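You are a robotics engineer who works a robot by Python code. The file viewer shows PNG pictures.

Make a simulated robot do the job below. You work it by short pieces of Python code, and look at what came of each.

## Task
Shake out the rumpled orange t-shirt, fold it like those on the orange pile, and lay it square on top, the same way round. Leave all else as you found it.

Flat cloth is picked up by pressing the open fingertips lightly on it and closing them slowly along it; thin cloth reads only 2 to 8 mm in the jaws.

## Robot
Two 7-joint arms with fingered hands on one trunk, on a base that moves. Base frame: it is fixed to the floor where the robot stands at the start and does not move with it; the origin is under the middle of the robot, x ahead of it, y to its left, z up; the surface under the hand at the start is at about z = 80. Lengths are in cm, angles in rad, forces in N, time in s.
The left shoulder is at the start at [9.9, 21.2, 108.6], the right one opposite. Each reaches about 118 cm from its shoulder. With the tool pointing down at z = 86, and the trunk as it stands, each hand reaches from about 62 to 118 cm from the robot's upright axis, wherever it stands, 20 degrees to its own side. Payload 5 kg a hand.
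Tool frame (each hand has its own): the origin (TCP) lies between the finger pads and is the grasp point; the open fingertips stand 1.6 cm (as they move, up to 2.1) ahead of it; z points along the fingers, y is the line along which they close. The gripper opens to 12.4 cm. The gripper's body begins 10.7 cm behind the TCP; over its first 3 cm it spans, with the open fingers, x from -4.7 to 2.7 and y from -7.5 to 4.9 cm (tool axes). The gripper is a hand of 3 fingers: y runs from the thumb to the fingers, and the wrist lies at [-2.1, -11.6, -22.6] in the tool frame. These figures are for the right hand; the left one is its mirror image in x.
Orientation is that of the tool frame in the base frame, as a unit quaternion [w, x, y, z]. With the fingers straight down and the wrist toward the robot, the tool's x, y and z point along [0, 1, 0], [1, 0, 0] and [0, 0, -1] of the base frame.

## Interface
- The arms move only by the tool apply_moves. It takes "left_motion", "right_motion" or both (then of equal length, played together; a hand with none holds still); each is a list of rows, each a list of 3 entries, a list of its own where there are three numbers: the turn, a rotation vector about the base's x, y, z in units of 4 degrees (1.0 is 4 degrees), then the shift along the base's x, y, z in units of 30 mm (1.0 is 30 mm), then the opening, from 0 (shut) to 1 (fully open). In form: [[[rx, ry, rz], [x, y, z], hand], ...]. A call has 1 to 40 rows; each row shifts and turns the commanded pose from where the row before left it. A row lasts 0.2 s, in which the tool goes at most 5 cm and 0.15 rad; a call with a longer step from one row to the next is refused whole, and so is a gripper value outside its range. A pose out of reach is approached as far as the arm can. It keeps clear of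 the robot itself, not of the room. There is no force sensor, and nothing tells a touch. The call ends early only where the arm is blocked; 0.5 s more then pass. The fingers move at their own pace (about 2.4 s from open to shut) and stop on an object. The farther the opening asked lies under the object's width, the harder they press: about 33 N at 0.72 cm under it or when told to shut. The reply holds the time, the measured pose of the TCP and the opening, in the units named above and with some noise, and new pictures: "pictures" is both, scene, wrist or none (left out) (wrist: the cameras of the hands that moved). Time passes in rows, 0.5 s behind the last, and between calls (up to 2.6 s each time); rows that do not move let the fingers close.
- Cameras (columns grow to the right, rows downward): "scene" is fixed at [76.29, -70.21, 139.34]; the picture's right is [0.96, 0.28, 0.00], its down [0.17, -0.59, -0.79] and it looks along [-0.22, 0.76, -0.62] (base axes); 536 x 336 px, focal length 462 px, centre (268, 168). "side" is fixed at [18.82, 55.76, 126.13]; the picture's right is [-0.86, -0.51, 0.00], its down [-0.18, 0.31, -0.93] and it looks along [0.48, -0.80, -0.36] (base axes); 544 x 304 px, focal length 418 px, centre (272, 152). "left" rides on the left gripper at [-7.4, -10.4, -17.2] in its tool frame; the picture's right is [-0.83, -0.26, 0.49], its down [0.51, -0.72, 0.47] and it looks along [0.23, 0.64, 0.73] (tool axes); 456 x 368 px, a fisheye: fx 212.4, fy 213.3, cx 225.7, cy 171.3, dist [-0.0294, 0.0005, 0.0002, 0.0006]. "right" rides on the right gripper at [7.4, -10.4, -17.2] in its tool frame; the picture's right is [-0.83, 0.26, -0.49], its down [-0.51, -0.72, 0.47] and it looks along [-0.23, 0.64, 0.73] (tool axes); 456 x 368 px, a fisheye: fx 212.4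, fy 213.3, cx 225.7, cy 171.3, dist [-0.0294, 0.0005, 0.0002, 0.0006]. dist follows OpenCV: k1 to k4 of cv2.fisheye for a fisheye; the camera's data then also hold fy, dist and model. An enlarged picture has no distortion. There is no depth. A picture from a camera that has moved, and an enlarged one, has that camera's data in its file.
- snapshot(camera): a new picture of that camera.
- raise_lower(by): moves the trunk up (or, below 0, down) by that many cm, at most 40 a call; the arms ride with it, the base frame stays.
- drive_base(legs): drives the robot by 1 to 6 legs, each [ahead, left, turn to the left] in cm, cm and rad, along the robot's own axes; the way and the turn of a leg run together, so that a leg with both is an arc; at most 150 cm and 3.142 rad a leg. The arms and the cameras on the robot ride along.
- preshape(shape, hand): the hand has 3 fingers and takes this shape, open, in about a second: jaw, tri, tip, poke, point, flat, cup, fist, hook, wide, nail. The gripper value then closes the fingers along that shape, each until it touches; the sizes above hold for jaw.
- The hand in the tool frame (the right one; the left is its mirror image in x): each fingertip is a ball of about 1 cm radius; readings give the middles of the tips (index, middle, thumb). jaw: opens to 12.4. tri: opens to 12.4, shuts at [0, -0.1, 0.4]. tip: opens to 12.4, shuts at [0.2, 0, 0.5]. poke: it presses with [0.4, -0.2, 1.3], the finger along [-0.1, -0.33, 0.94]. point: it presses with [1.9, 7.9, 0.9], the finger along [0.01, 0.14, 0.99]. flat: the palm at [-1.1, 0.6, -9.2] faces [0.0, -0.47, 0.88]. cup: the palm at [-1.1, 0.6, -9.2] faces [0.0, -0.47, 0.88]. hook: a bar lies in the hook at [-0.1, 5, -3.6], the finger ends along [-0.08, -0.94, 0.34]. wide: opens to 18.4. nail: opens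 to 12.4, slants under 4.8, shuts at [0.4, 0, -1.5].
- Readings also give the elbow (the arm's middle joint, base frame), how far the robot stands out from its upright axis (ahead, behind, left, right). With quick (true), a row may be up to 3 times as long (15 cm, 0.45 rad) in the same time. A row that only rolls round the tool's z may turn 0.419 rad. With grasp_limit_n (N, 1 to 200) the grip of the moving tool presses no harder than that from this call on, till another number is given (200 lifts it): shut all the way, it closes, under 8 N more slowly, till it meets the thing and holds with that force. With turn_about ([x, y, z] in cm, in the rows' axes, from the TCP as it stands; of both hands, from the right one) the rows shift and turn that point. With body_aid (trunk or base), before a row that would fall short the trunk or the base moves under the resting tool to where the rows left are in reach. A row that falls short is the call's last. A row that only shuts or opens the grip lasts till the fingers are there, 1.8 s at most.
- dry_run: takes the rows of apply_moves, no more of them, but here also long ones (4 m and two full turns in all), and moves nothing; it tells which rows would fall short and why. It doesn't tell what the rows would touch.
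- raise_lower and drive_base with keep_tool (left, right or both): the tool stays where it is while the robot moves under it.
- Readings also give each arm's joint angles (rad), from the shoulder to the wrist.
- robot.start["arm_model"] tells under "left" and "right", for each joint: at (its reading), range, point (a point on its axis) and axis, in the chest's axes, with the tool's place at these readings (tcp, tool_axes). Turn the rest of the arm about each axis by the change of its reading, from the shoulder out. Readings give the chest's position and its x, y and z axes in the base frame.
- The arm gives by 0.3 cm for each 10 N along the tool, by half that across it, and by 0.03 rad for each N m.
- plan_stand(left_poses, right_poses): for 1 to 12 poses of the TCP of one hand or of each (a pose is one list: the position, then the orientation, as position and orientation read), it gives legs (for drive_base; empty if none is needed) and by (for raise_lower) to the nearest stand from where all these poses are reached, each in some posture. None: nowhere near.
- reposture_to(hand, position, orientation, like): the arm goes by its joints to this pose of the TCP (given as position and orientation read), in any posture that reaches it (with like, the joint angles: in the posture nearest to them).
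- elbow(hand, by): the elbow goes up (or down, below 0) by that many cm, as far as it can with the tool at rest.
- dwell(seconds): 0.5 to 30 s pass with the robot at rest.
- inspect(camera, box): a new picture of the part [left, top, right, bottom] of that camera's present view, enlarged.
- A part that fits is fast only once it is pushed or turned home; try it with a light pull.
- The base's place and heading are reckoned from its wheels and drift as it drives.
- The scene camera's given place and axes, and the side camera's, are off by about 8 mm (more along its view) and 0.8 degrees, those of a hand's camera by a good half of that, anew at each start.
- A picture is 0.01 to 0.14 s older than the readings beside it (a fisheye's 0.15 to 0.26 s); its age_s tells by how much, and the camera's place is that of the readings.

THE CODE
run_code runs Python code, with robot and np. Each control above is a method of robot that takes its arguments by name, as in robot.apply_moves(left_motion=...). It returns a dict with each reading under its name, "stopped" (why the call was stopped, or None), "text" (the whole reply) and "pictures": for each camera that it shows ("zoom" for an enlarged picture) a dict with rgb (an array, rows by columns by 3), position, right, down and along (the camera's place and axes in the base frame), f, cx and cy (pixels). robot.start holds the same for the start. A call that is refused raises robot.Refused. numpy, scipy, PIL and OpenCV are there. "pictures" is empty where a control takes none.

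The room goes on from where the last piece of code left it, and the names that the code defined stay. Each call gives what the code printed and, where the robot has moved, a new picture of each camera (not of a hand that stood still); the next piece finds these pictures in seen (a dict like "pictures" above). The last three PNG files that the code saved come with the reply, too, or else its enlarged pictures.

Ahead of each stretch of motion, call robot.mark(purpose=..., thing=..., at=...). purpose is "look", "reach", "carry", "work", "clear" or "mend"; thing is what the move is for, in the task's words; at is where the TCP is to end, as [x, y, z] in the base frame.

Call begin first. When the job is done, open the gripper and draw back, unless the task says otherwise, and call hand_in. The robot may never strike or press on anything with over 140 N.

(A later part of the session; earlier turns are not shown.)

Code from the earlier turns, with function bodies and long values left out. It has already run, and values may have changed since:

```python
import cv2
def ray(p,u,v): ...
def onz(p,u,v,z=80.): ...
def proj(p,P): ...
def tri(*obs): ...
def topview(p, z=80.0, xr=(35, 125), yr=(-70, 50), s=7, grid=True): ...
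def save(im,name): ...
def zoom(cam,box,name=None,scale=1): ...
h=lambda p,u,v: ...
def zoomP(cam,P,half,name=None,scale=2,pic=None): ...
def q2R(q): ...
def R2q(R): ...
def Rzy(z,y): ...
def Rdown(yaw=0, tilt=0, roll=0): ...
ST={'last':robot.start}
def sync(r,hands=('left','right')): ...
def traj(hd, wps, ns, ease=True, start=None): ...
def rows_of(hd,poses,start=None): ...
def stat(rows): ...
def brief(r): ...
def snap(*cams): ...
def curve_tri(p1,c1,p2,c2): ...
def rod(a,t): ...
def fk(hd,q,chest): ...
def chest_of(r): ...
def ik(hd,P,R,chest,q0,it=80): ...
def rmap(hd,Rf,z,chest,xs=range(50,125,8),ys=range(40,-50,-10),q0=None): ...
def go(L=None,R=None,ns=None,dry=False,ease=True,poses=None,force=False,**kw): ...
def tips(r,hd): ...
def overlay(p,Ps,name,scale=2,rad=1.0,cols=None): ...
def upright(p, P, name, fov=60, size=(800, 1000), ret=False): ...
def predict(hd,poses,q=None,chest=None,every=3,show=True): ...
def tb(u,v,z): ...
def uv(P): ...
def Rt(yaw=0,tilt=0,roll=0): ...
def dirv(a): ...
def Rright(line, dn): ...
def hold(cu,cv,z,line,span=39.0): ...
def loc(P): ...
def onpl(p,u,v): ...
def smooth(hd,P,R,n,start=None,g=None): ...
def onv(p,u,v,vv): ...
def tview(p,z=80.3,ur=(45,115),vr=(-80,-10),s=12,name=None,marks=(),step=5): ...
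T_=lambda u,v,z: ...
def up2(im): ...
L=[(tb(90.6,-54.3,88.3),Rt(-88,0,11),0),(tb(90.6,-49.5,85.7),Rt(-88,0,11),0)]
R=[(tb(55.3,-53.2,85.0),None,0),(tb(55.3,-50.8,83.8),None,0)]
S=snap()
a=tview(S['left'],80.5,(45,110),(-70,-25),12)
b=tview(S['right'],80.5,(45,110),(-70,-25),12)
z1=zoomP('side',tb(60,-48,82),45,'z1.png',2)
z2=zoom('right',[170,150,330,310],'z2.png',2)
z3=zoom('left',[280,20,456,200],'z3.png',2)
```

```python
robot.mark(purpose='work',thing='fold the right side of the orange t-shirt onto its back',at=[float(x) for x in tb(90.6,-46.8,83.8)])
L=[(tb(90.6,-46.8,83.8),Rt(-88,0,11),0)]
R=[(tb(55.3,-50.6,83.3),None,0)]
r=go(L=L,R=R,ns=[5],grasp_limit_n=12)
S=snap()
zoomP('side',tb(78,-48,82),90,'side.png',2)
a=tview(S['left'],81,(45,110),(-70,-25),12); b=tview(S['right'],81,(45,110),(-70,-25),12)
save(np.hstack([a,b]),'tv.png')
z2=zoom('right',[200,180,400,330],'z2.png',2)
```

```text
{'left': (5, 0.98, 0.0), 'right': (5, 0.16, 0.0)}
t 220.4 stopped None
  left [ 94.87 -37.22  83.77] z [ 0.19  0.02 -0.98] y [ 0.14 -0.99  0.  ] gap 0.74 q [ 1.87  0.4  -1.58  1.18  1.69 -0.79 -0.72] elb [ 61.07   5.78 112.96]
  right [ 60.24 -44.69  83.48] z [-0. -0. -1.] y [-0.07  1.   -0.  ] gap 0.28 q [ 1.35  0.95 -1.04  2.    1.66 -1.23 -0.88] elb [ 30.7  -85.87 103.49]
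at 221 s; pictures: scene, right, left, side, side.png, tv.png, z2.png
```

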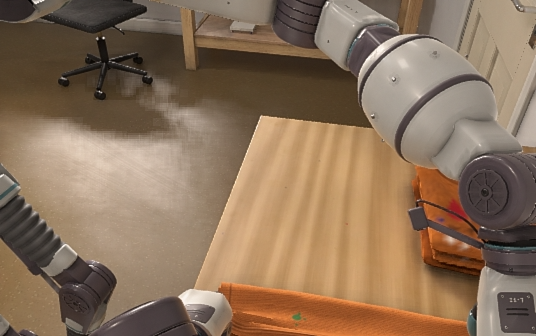

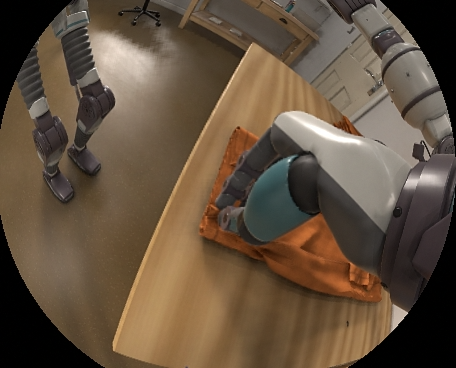

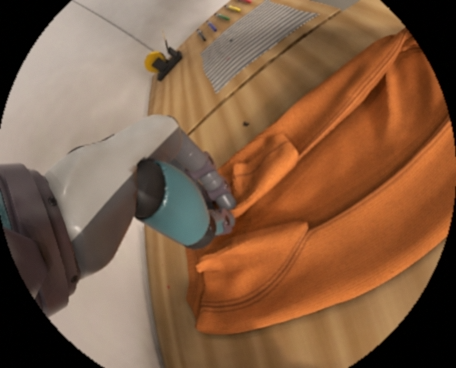

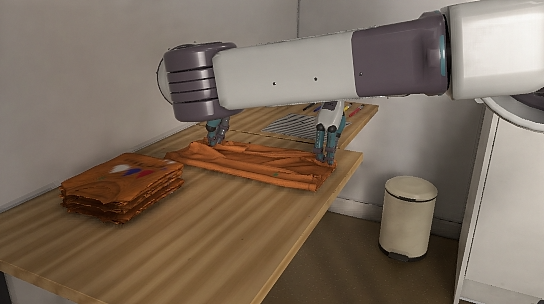

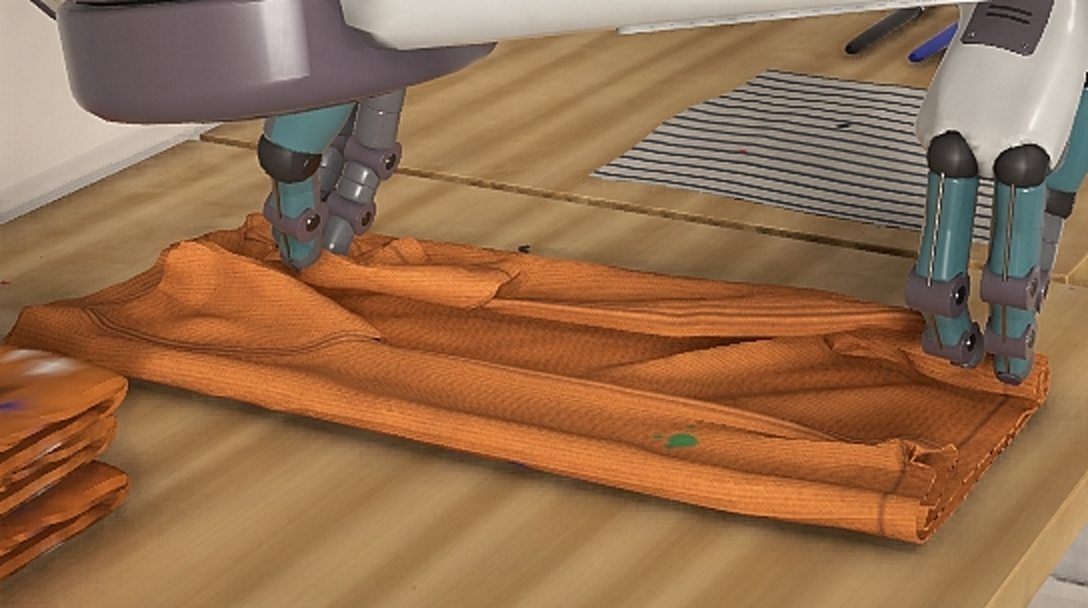

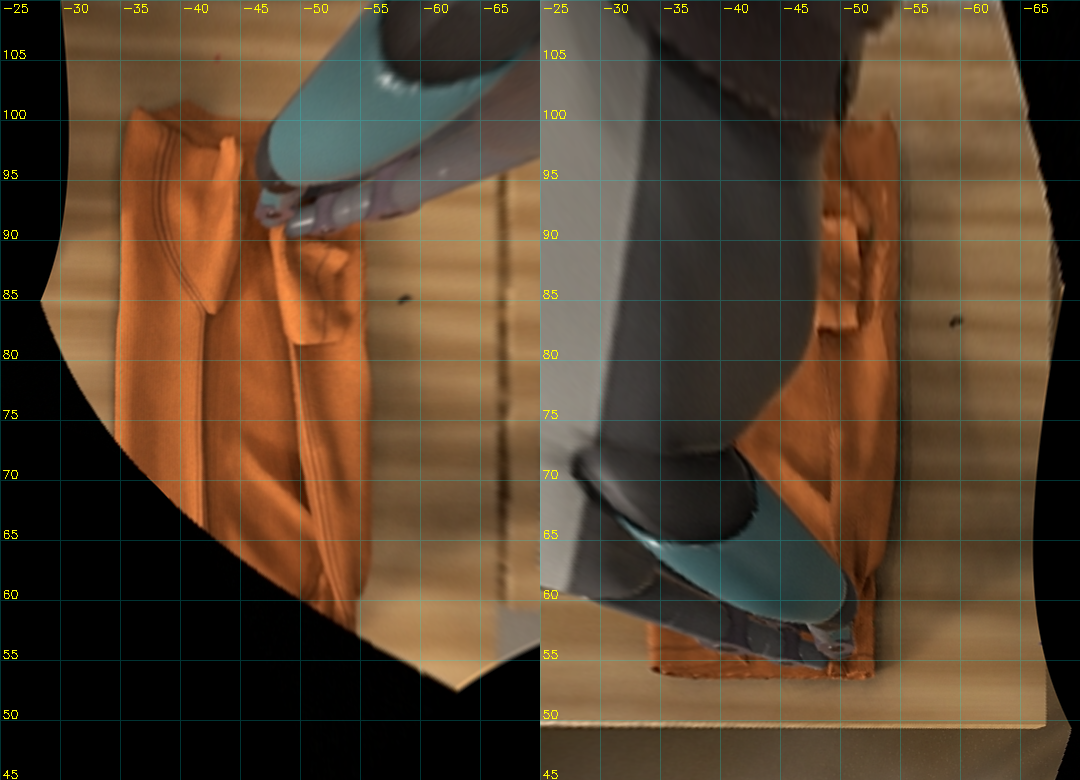

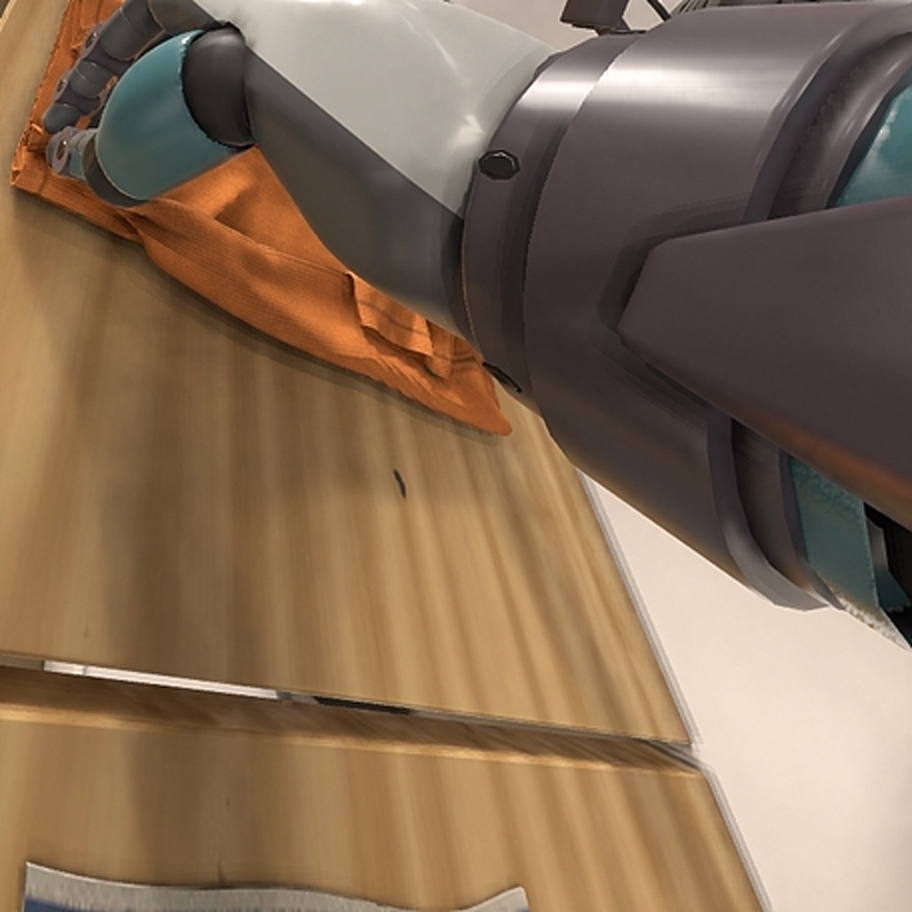

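```python
robot.mark(purpose='clear',thing='let go of the right side fold of the orange t-shirt',at=[float(x) for x in tb(89.5,-47.2,88.8)])
L=[(tb(90.6,-47.0,84.2),None,0.22),(tb(90.6,-47.0,84.4),None,0.24),(tb(89.5,-47.0,88.8),None,0.28)]
R=[(tb(55.3,-50.6,83.7),None,0.22),(tb(55.3,-50.6,83.9),None,0.24),(tb(55.3,-50.6,88.0),None,0.28)]
r=go(L=L,R=R,ns=[4,2,4],grasp_limit_n=12)
S=snap()
zoomP('side',tb(78,-48,82),90,'side.png',2)
a=tview(S['left'],81,(45,110),(-70,-25),12); b=tview(S['right'],81,(45,110),(-70,-25),12)
save(np.hstack([a,b]),'tv.png')
z2=zoom('right',[170,130,310,290],'z2.png',2)
```

```text
{'left': (10, 1.55, 0.0), 'right': (10, 1.4, 0.0)}
t 224.1 stopped None
  left [ 93.8  -37.64  88.85] z [ 0.19  0.02 -0.98] y [ 0.14 -0.99  0.  ] gap 3.48 q [ 1.94  0.42 -1.58  1.25  1.68 -0.82 -0.65] elb [ 61.24   7.06 116.11]
  right [ 60.22 -44.5   88.08] z [-0. -0. -1.] y [-0.07  1.   -0.  ] gap 3.39 q [ 1.4   0.95 -1.    2.03  1.71 -1.28 -0.83] elb [ 31.25 -86.3  104.73]
at 224 s; pictures: scene, right, left, side, side.png, tv.png, z2.png
```

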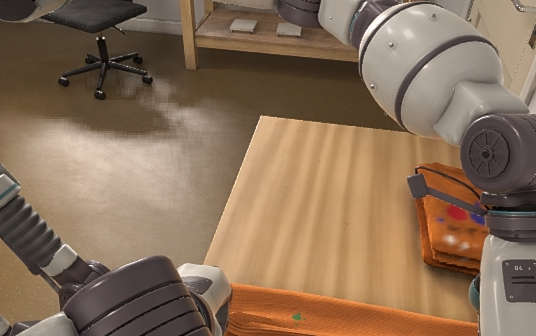

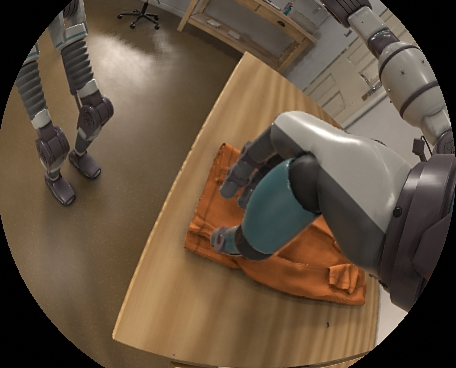

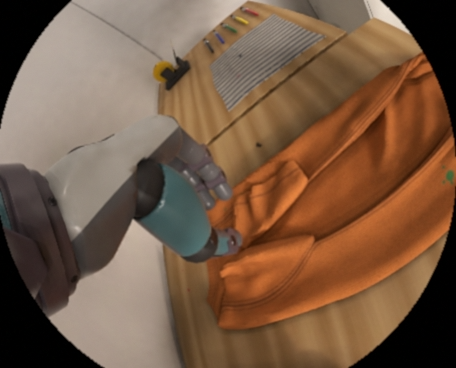

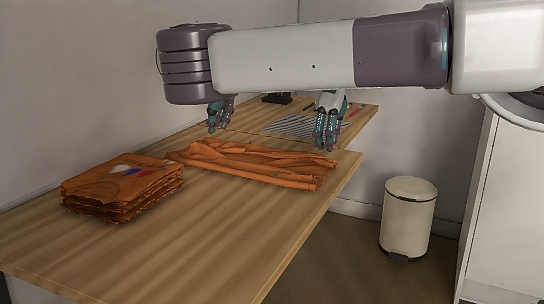

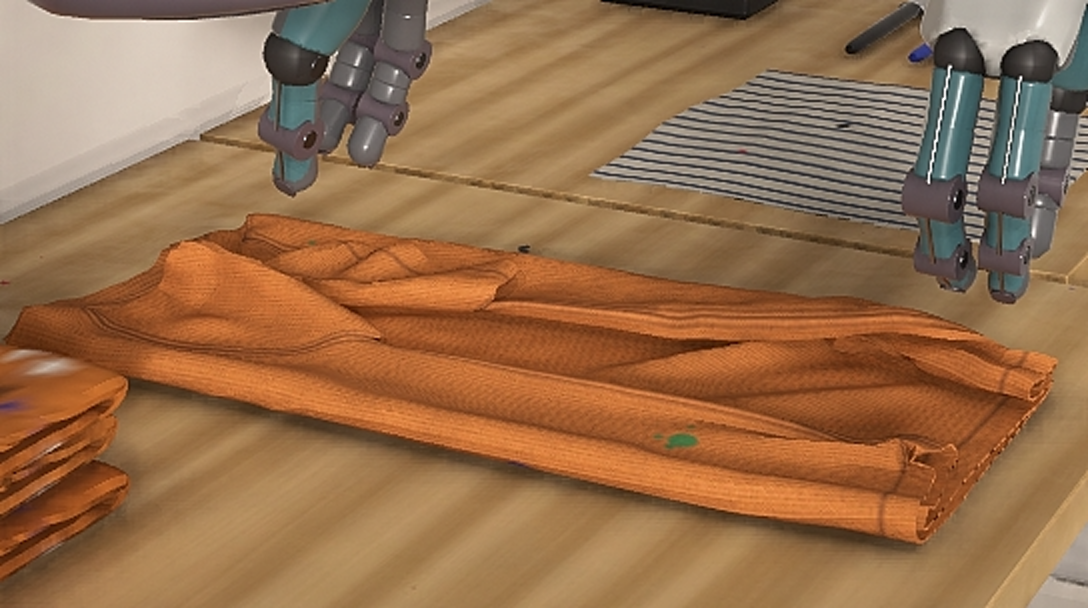

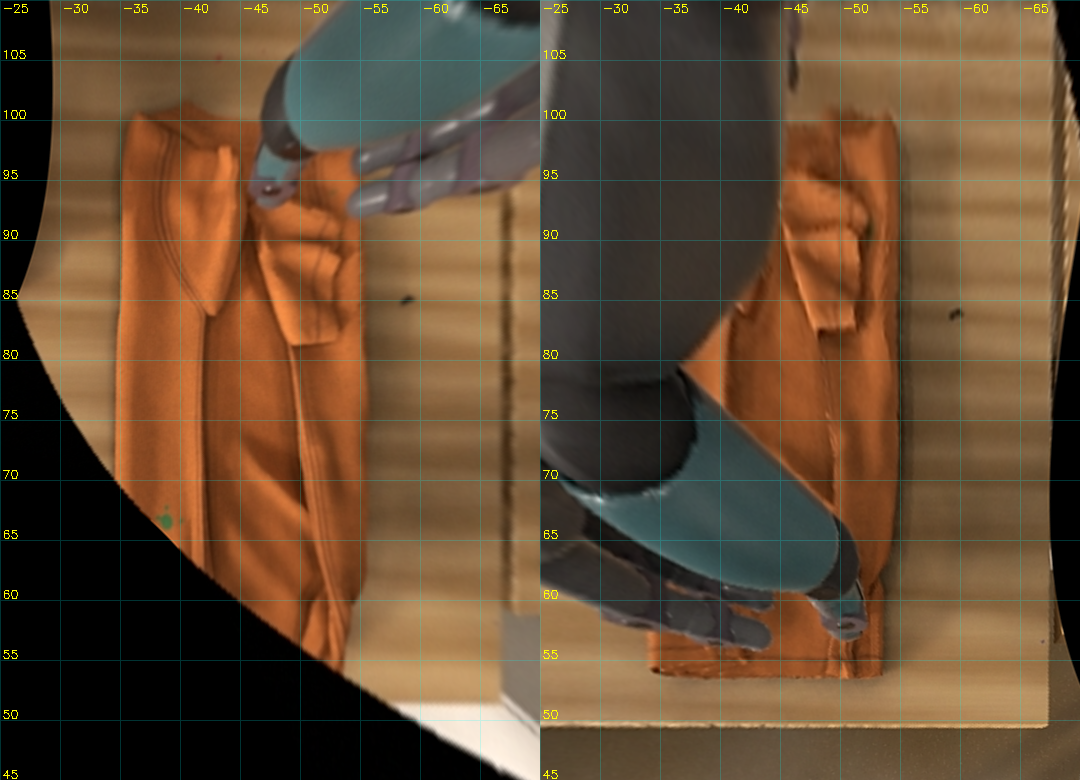

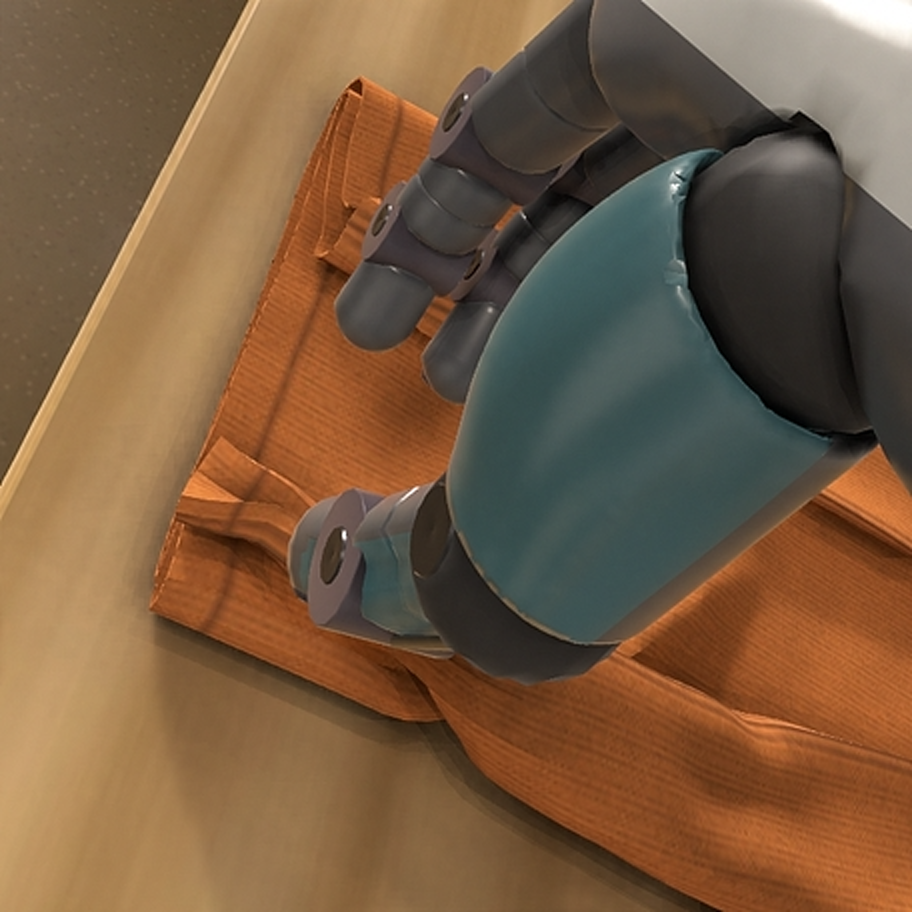

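```python
zs=zoomP('side',tb(57,-44,81),40,'z1.png',2)
zc=zoom('scene',[190,260,330,336],'z3.png',2)
print('right cam: R corner bottom',np.round(uv(onz(z2,151/2,607/2,80.3)),2),' L corner top',np.round(uv(onz(z2,358/2,78/2,81.3)),2), 'hem mid',np.round(uv(onz(z2,240/2,355/2,80.3)),2))
r=ST['last']; print(r['text'])
```

```text
right cam: R corner bottom [ 54.05 -53.27  80.3 ]  L corner top [ 54.16 -34.69  81.3 ] hem mid [ 53.93 -46.01  80.3 ]
t: 224.1
left_position: [93.8, -37.64, 88.85]
left_orientation: [-0.006, 0.993, 0.068, 0.096]
left_finger_gap: 3.48
left_shape: jaw
left_fingertips: [[-0.81, 2.68, 0.46], [1.58, 2.67, 0.42], [-0.01, -2.77, 0.29]]
left_joint angles: [1.937, 0.422, -1.585, 1.253, 1.682, -0.824, -0.646]
left_elbow: [61.24, 7.06, 116.11]
right_position: [60.22, -44.5, 88.08]
right_orientation: [-0.001, -0.034, 0.999, -0.001]
right_finger_gap: 3.39
right_shape: jaw
right_fingertips: [[0.98, 2.73, 0.52], [-1.58, 2.71, 0.52], [-0.01, -2.83, 0.37]]
right_joint angles: [1.398, 0.953, -1.002, 2.033, 1.705, -1.279, -0.833]
right_elbow: [31.25, -86.3, 104.73]
left joints allow a turn about the tool's z of: [1.396, -3.665]
right joints allow a turn about the tool's z of: [3.142, -2.618]
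trunk travel left (down, up): [-41.5, 14.8]
robot x, y, heading: [5.39, -24.87, -0.105]
stands out: [93.3, 26.5, 45.7, 67.6]
chest position: [11.12, -25.27, 123.0]
chest axes: [[0.8732, -0.0936, -0.4783], [0.1066, 0.9943, 0.0], [0.4756, -0.051, 0.8782]]
at 224 s; pictures: z1.png, z3.png
```

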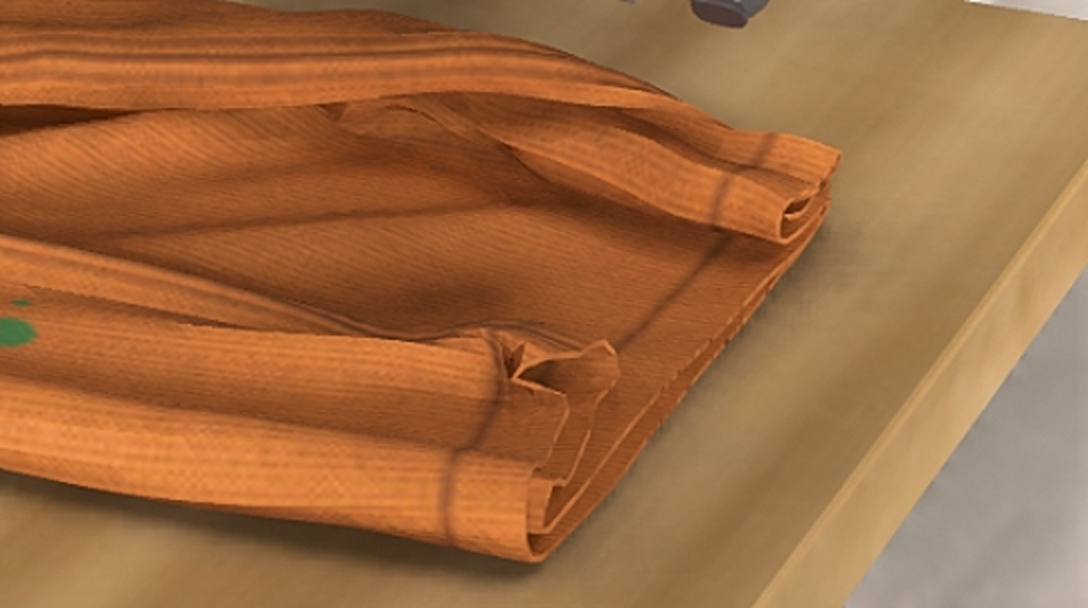

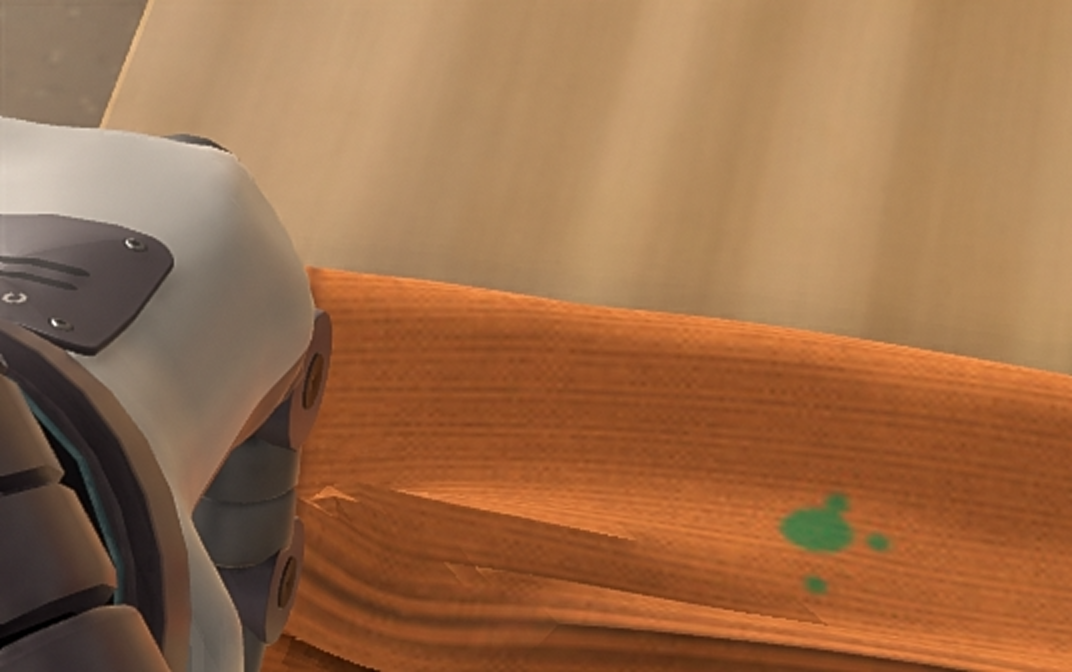

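```python
for hd in('left','right'): print(hd,[j['range'] for j in robot.start['arm_model'][hd]['joints']] if 'joints' in robot.start['arm_model'][hd] else robot.start['arm_model'][hd])
RL=Rt(-20,8); RR=Rt(20,8)
L=[(tb(75,-41,91),Rt(-55,4,5),0.34),(tb(56.2,-37.8,87),RL,0.34)]
R=[(tb(56,-51.5,89),Rt(50,4),0.34),(tb(56.2,-50.7,87),RR,0.34)]
pl=traj('left',L,[7,8]); pr=traj('right',R,[7,8])
ol=predict('left',pl); orr=predict('right',pr)
go(L=L+[(tb(56.2,-37.8,81.6),None,None)],R=R+[(tb(56.2,-50.7,81.6),None,None)],ns=[7,8,5],dry=True)
```

```text
left {'at': [1.39766, 0.76742, -0.2522, 2.28062, 0.87895, -2.00852, 0.70756], 'range': [[-1.15192, 2.96706], [-0.40143, 2.56563], [-2.56563, 2.56563], [0.03491, 2.51327], [-2.86234, 2.86234], [-2.00713, 2.00713], [-3.00197, 3.00197]], 'point': [[2.0, 12.79, 0.0], [2.0, 21.17, 0.0], [12.18, 31.14, -1.78], [37.13, 53.74, -2.61], [36.94, 46.89, 10.26], [30.75, 29.22, 33.73], [36.01, 29.22, 32.14]], 'axis': [[0.0, -1.0, 0.0], [0.1722, 0.0, 0.9851], [-0.709, -0.6943, 0.124], [0.6193, -0.697, -0.3615], [0.2061, 0.5886, -0.7817], [-0.1884, -0.7601, -0.622], [-0.957, -0.0001, 0.2899]], 'slides': [False, False, False, False, False, False, False], 'tcp': [53.4, 27.09, 22.35], 'tool_axes': [[-0.0001, 1.0, -0.0002], [0.8075, 0.0002, 0.5898], [0.5898, -0.0001, -0.8075]]}
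right {'at': [1.42262, 1.18979, -0.44401, 2.08357, -2.03837, 1.52193, -2.50367], 'range': [[-1.15192, 2.96706], [-0.40143, 2.56563], [-2.56563, 2.56563], [0.03491, 2.51327], [-2.86234, 2.86234], [-2.00713, 2.00713], [-3.00197, 3.00197]], 'point': [[2.0, -12.8, 0.0], [2.0, -21.17, 0.0], [7.28, -34.5, -0.79], [21.49, -65.01, 0.37], [27.52, -59.23, 12.32], [35.91, -41.37, 34.96], [41.17, -41.38, 33.37]], 'axis': [[0.0, -1.0, 0.0], [-0.1476, 0.0, -0.9891], [0.3678, -0.9283, -0.0549], [-0.7657, -0.3358, 0.5485], [0.2793, 0.5946, 0.7539], [-0.172, 0.8035, -0.57], [0.9572, -0.0004, -0.2894]], 'slides': [False, False, False, False, False, False, False], 'tcp': [58.56, -39.25, 23.59], 'tool_axes': [[0.0004, 1.0, 0.0], [0.8072, -0.0004, 0.5903], [0.5903, -0.0002, -0.8072]]}
left 2 [ 89.59 -35.98  89.67] q [ 2.    0.53 -1.68  1.5   1.44 -0.73 -0.12] e 0.0 elb [ 60.11  11.9  118.61] wr [ 83.76 -24.95 111.83]
left 5 [ 81.31 -33.51  90.88] q [ 2.03  0.66 -1.72  1.83  1.07 -0.8   0.51] e 0.0 elb [ 57.68  17.64 119.89] wr [ 73.5  -23.12 112.75]
left 8 [ 73.31 -32.59  90.38] q [ 1.97  0.71 -1.69  2.08  0.77 -1.02  0.98] e 0.0 elb [ 56.19  20.02 117.74] wr [ 63.34 -23.31 111.86]
left 11 [ 64.22 -32.04  88.27] q [ 1.86  0.7  -1.69  2.31  0.53 -1.33  1.37] e 0.0 elb [ 55.84  19.57 113.74] wr [ 52.21 -24.37 109.33]
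left 14 [ 59.79 -31.82  87.  ] q [ 1.78  0.64 -1.69  2.39  0.42 -1.6   1.63] e 0.0 elb [ 56.45  16.82 110.08] wr [ 46.14 -26.2  107.72]
right 2 [ 60.5  -44.97  88.39] q [ 1.35  1.03 -0.98  2.11  1.59 -1.12 -0.57] e 0.0 elb [ 28.23 -88.01 105.64] wr [ 59.84 -57.36 110.59]
right 5 [ 60.93 -45.43  88.94] q [ 1.32  1.09 -0.96  2.19  1.41 -1.   -0.23] e 0.0 elb [ 25.75 -89.3  106.5 ] wr [ 56.57 -57.75 110.76]
right 8 [ 61.04 -45.34  88.69] q [ 1.27  1.11 -0.95  2.26  1.18 -0.95  0.09] e 0.0 elb [ 24.25 -89.76 106.38] wr [ 53.64 -56.81 110.15]
right 11 [ 61.1  -44.91  87.63] q [ 1.21  1.1  -0.94  2.32  0.93 -0.97  0.39] e 0.0 elb [ 23.49 -89.46 104.99] wr [ 51.14 -55.04 108.73]
right 14 [ 61.11 -44.65  87.  ] q [ 1.14  1.07 -0.92  2.37  0.7  -1.06  0.66] e 0.0 elb [ 23.17 -88.71 102.99] wr [ 48.92 -52.96 107.72]
{'left': (20, 3.19, 0.083), 'right': (20, 1.5, 0.095)}
every row is in reach
at 224 s; pictures: scene, side
```

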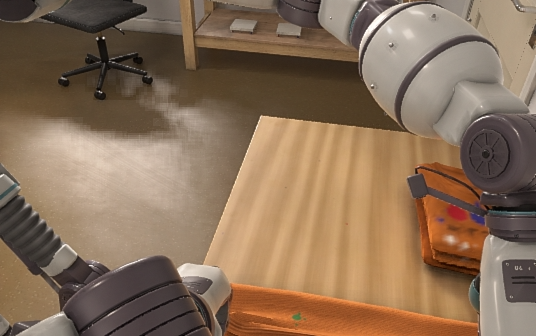

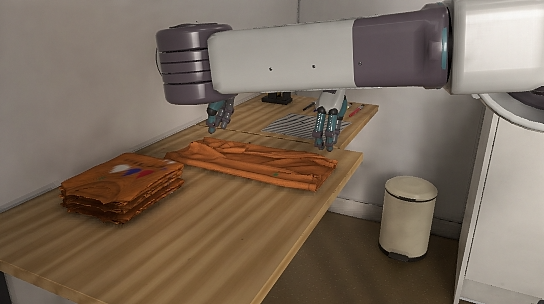

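```python
robot.mark(purpose='reach',thing='hem corners of the orange t-shirt, for the half fold',at=[float(x) for x in tb(56.2,-37.8,81.6)])
L=[(tb(75,-40,90.5),Rt(-55,4,5),0.34),(tb(56.2,-37.8,85.5),RL,0.34)]
R=[(tb(56,-52.0,88.5),Rt(50,4),0.34),(tb(56.2,-50.7,85.5),RR,0.34)]
r=go(L=L,R=R,ns=[6,9],grasp_limit_n=12)
S=snap()
for hd in('left','right'): print(hd,np.round([uv(p) for p in tips(r,hd)],2))
zoomP('side',tb(57,-44,83),50,'z1.png',2)
a=tview(S['left'],80.6,(45,75),(-62,-28),16); b=tview(S['right'],80.6,(45,75),(-62,-28),16)
save(np.hstack([a,b]),'tv.png')
```

```text
{'left': (15, 3.6, 0.097), 'right': (15, 0.54, 0.111)}
t 227.6 stopped None
  left [ 59.59 -31.86  85.43] z [ 0.13 -0.04 -0.99] y [ 0.96 -0.24  0.14] gap 4.16 q [ 1.72  0.64 -1.67  2.38  0.37 -1.59  1.61] elb [ 55.36  17.04 107.7 ]
  right [ 61.24 -44.52  85.5 ] z [ 0.12  0.06 -0.99] y [0.89 0.43 0.13] gap 4.07 q [ 1.13  1.06 -0.94  2.35  0.67 -1.04  0.66] elb [ 23.18 -88.67 102.44]
left [[ 58.56 -39.63  85.31]
 [ 59.37 -37.29  85.27]
 [ 53.13 -36.8   84.72]]
right [[ 58.92 -48.66  85.42]
 [ 59.7  -51.13  85.4 ]
 [ 53.54 -51.66  84.75]]
at 228 s; pictures: scene, right, left, side, z1.png, tv.png
```

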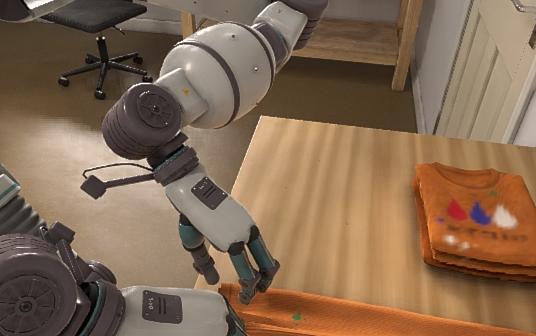

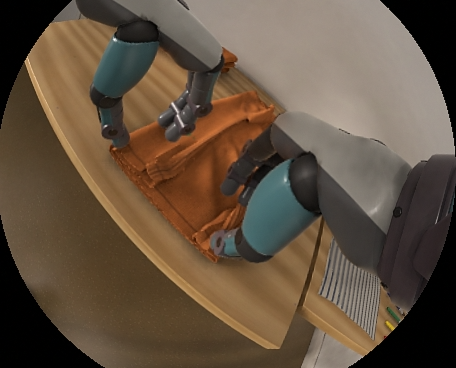

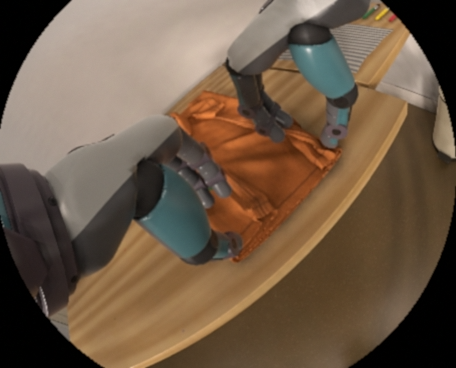

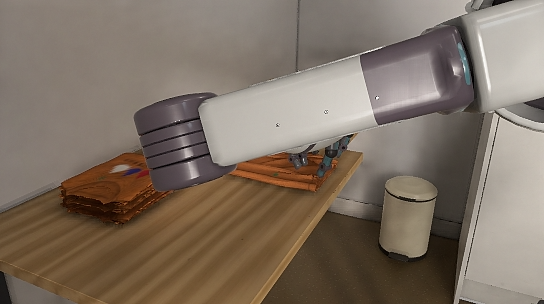

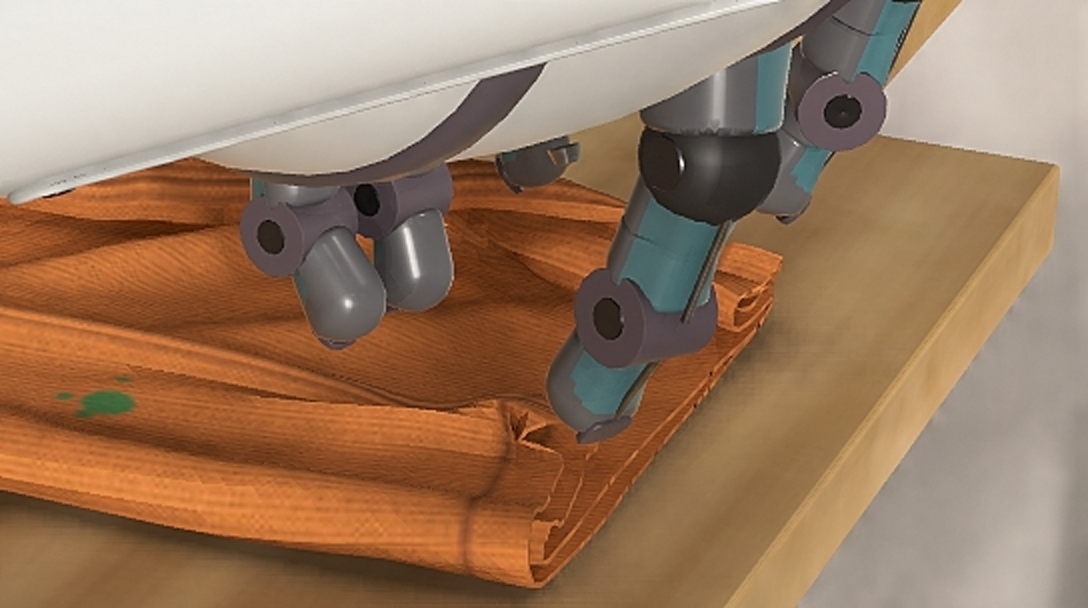

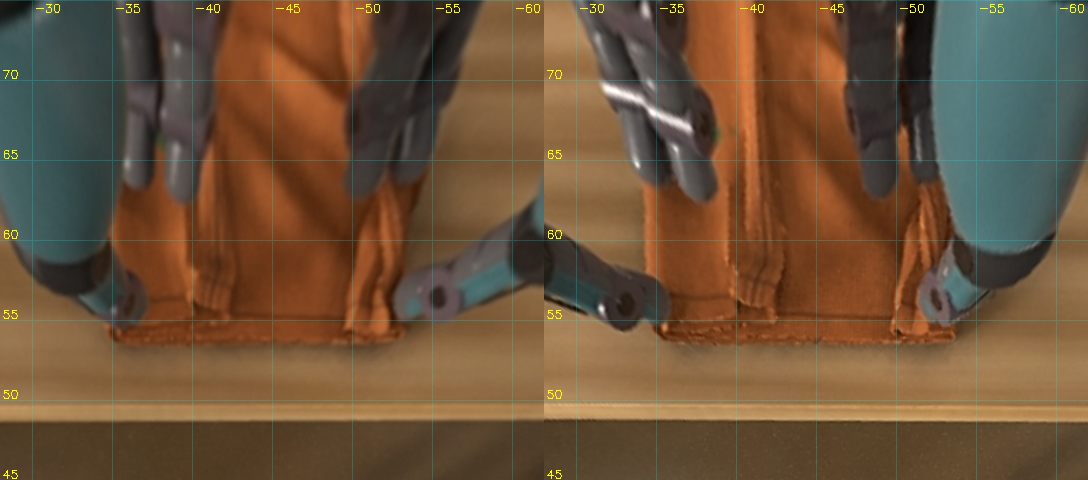

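```python
L=[(tb(56.0,-37.7,81.6),RL,0.34)]; R=[(tb(55.7,-50.8,81.6),RR,0.34)]
pl=traj('left',L,[5]); pr=traj('right',R,[5])
pl+=[list(pl[-1])]; pr+=[list(pr[-1])]
pl+=traj('left',[(tb(56.2,-37.7,81.55),None,0.0),(None,None,0)],[9,2],start=pl[-1])
pr+=traj('right',[(tb(55.9,-50.8,81.55),None,0.0),(None,None,0)],[9,2],start=pr[-1])
r=go(poses={'left':pl,'right':pr},grasp_limit_n=12)
S=snap()
for hd in('left','right'): print(hd,np.round([uv(p) for p in tips(r,hd)],2))
zoomP('side',tb(57,-44,83),50,'z1.png',2)
a=zoomP('left',tb(56,-46,82),75,None); b=zoomP('right',tb(56,-42,82),75,None)
save(np.hstack([up2(a['rgb']),up2(b['rgb'])]),'hands.png')
a=tview(S['left'],81,(45,110),(-62,-28),12); b=tview(S['right'],81,(45,110),(-62,-28),12)
save(np.hstack([a,b]),'tv.png')
```

```text
{'left': (17, 1.16, 0.0), 'right': (17, 1.16, 0.0)}
t 232.5 stopped None
  left [ 59.79 -31.64  81.7 ] z [ 0.13 -0.04 -0.99] y [ 0.96 -0.24  0.14] gap 1.04 q [ 1.67  0.64 -1.71  2.34  0.29 -1.55  1.62] elb [ 54.41  17.24 105.91]
  right [ 60.82 -44.76  81.86] z [ 0.13  0.06 -0.99] y [0.89 0.44 0.14] gap 1.43 q [ 1.07  1.06 -0.95  2.33  0.6  -0.98  0.66] elb [ 21.84 -88.29 100.95]
left [[ 57.17 -38.79  81.47]
 [ 57.97 -36.71  81.58]
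 [ 55.46 -37.43  81.49]]
right [[ 56.87 -49.53  81.74]
 [ 57.9  -51.69  81.56]
 [ 54.8  -51.01  81.67]]
at 232 s; pictures: scene, right, left, side, z1.png, hands.png, tv.png
```

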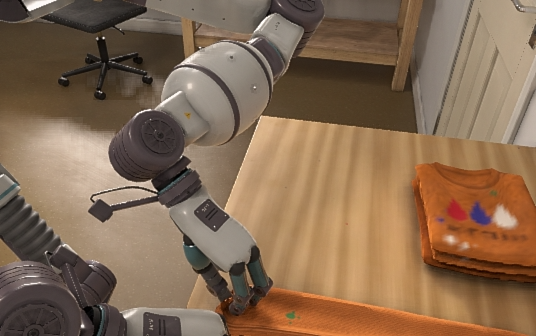

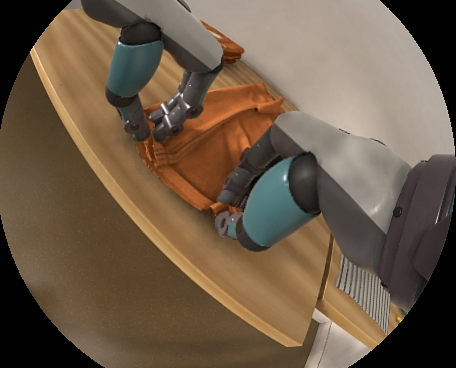

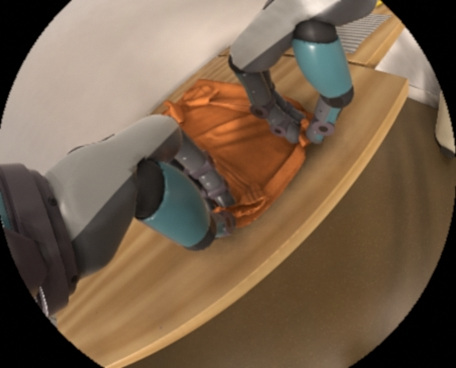

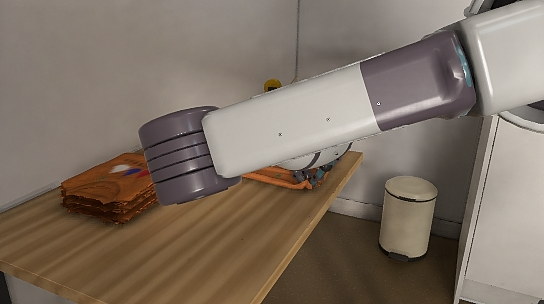

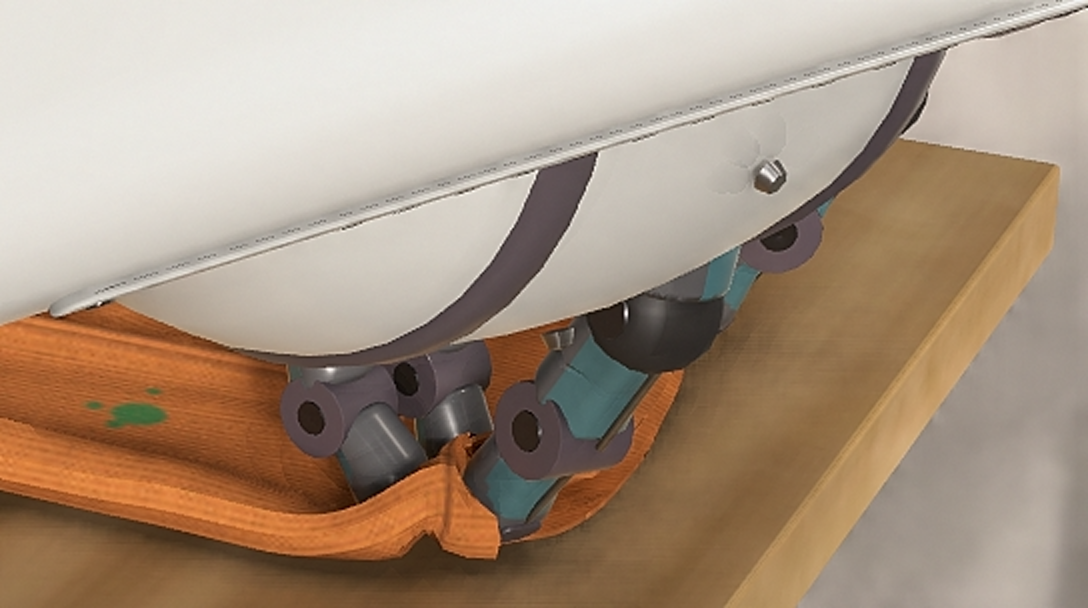

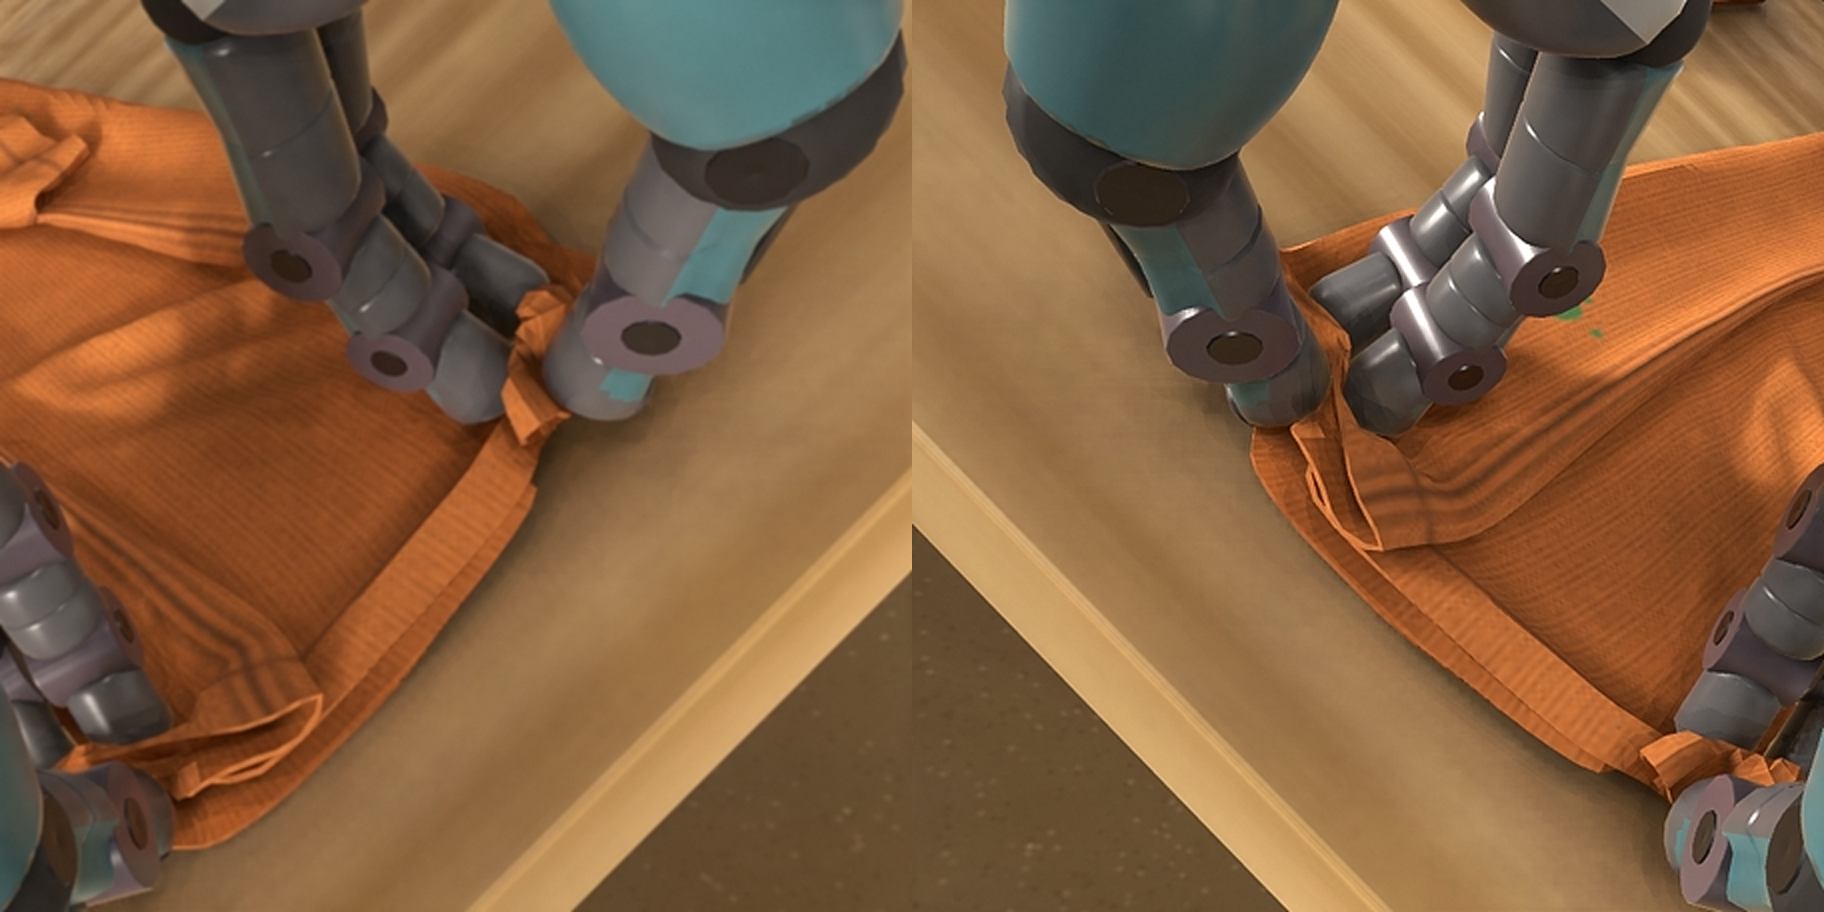

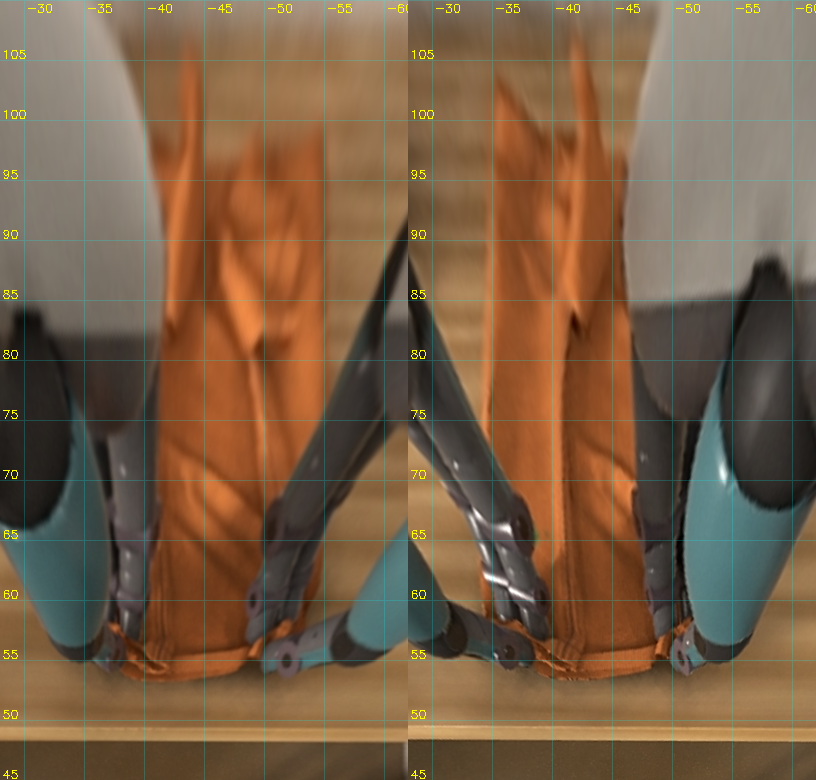

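```python
RL0=Rt(-20,4); RR0=Rt(20,4)
Lw=[(tb(57.8,-37.7,87.5),RL,0),(tb(65.5,-37.8,95.5),RL,0),(tb(77,-38.1,98),RL0,0),(tb(88,-38.4,93.5),RL0,0),(tb(95.5,-38.6,86),RL0,0)]
Rw=[(tb(57.5,-50.8,87.5),RR,0),(tb(65.2,-51.0,95.5),RR,0),(tb(76.7,-51.3,98),RR0,0),(tb(87.7,-51.6,93.5),RR0,0),(tb(95.2,-51.8,86),RR0,0)]
ok=go(L=Lw,R=Rw,ns=[5,5,5,5,6],dry=True)
if ok:
    robot.mark(purpose='work',thing='fold the orange t-shirt in half, hem up to the shoulders',at=[float(x) for x in tb(95.5,-38.6,86)])
    r=go(L=Lw[:2],R=Rw[:2],ns=[5,6],grasp_limit_n=12)
    S=snap()
    a=zoomP('left',tb(66,-46,91),100,None); b=zoomP('right',tb(66,-42,91),100,None)
    save(np.hstack([up2(a['rgb']),up2(b['rgb'])]),'hands.png')
    zoomP('side',tb(75,-44,86),90,'z1.png',2)
```

```text
{'left': (26, 2.57, 0.014), 'right': (26, 2.57, 0.014)}
every row is in reach
{'left': (11, 2.5, 0.0), 'right': (11, 2.5, 0.0)}
t 235.2 stopped None
  left [ 69.06 -31.02  95.51] z [ 0.13 -0.04 -0.99] y [ 0.96 -0.24  0.14] gap 0.56 q [ 1.88  0.69 -1.52  2.26  0.64 -1.49  1.44] elb [ 55.95  19.21 114.79]
  right [ 70.13 -43.85  95.54] z [ 0.12  0.06 -0.99] y [0.89 0.43 0.14] gap 0.74 q [ 1.38  0.93 -0.89  2.2   0.91 -1.19  0.55] elb [ 31.72 -85.51 104.06]
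at 236 s; pictures: scene, right, left, side, hands.png, z1.png
```

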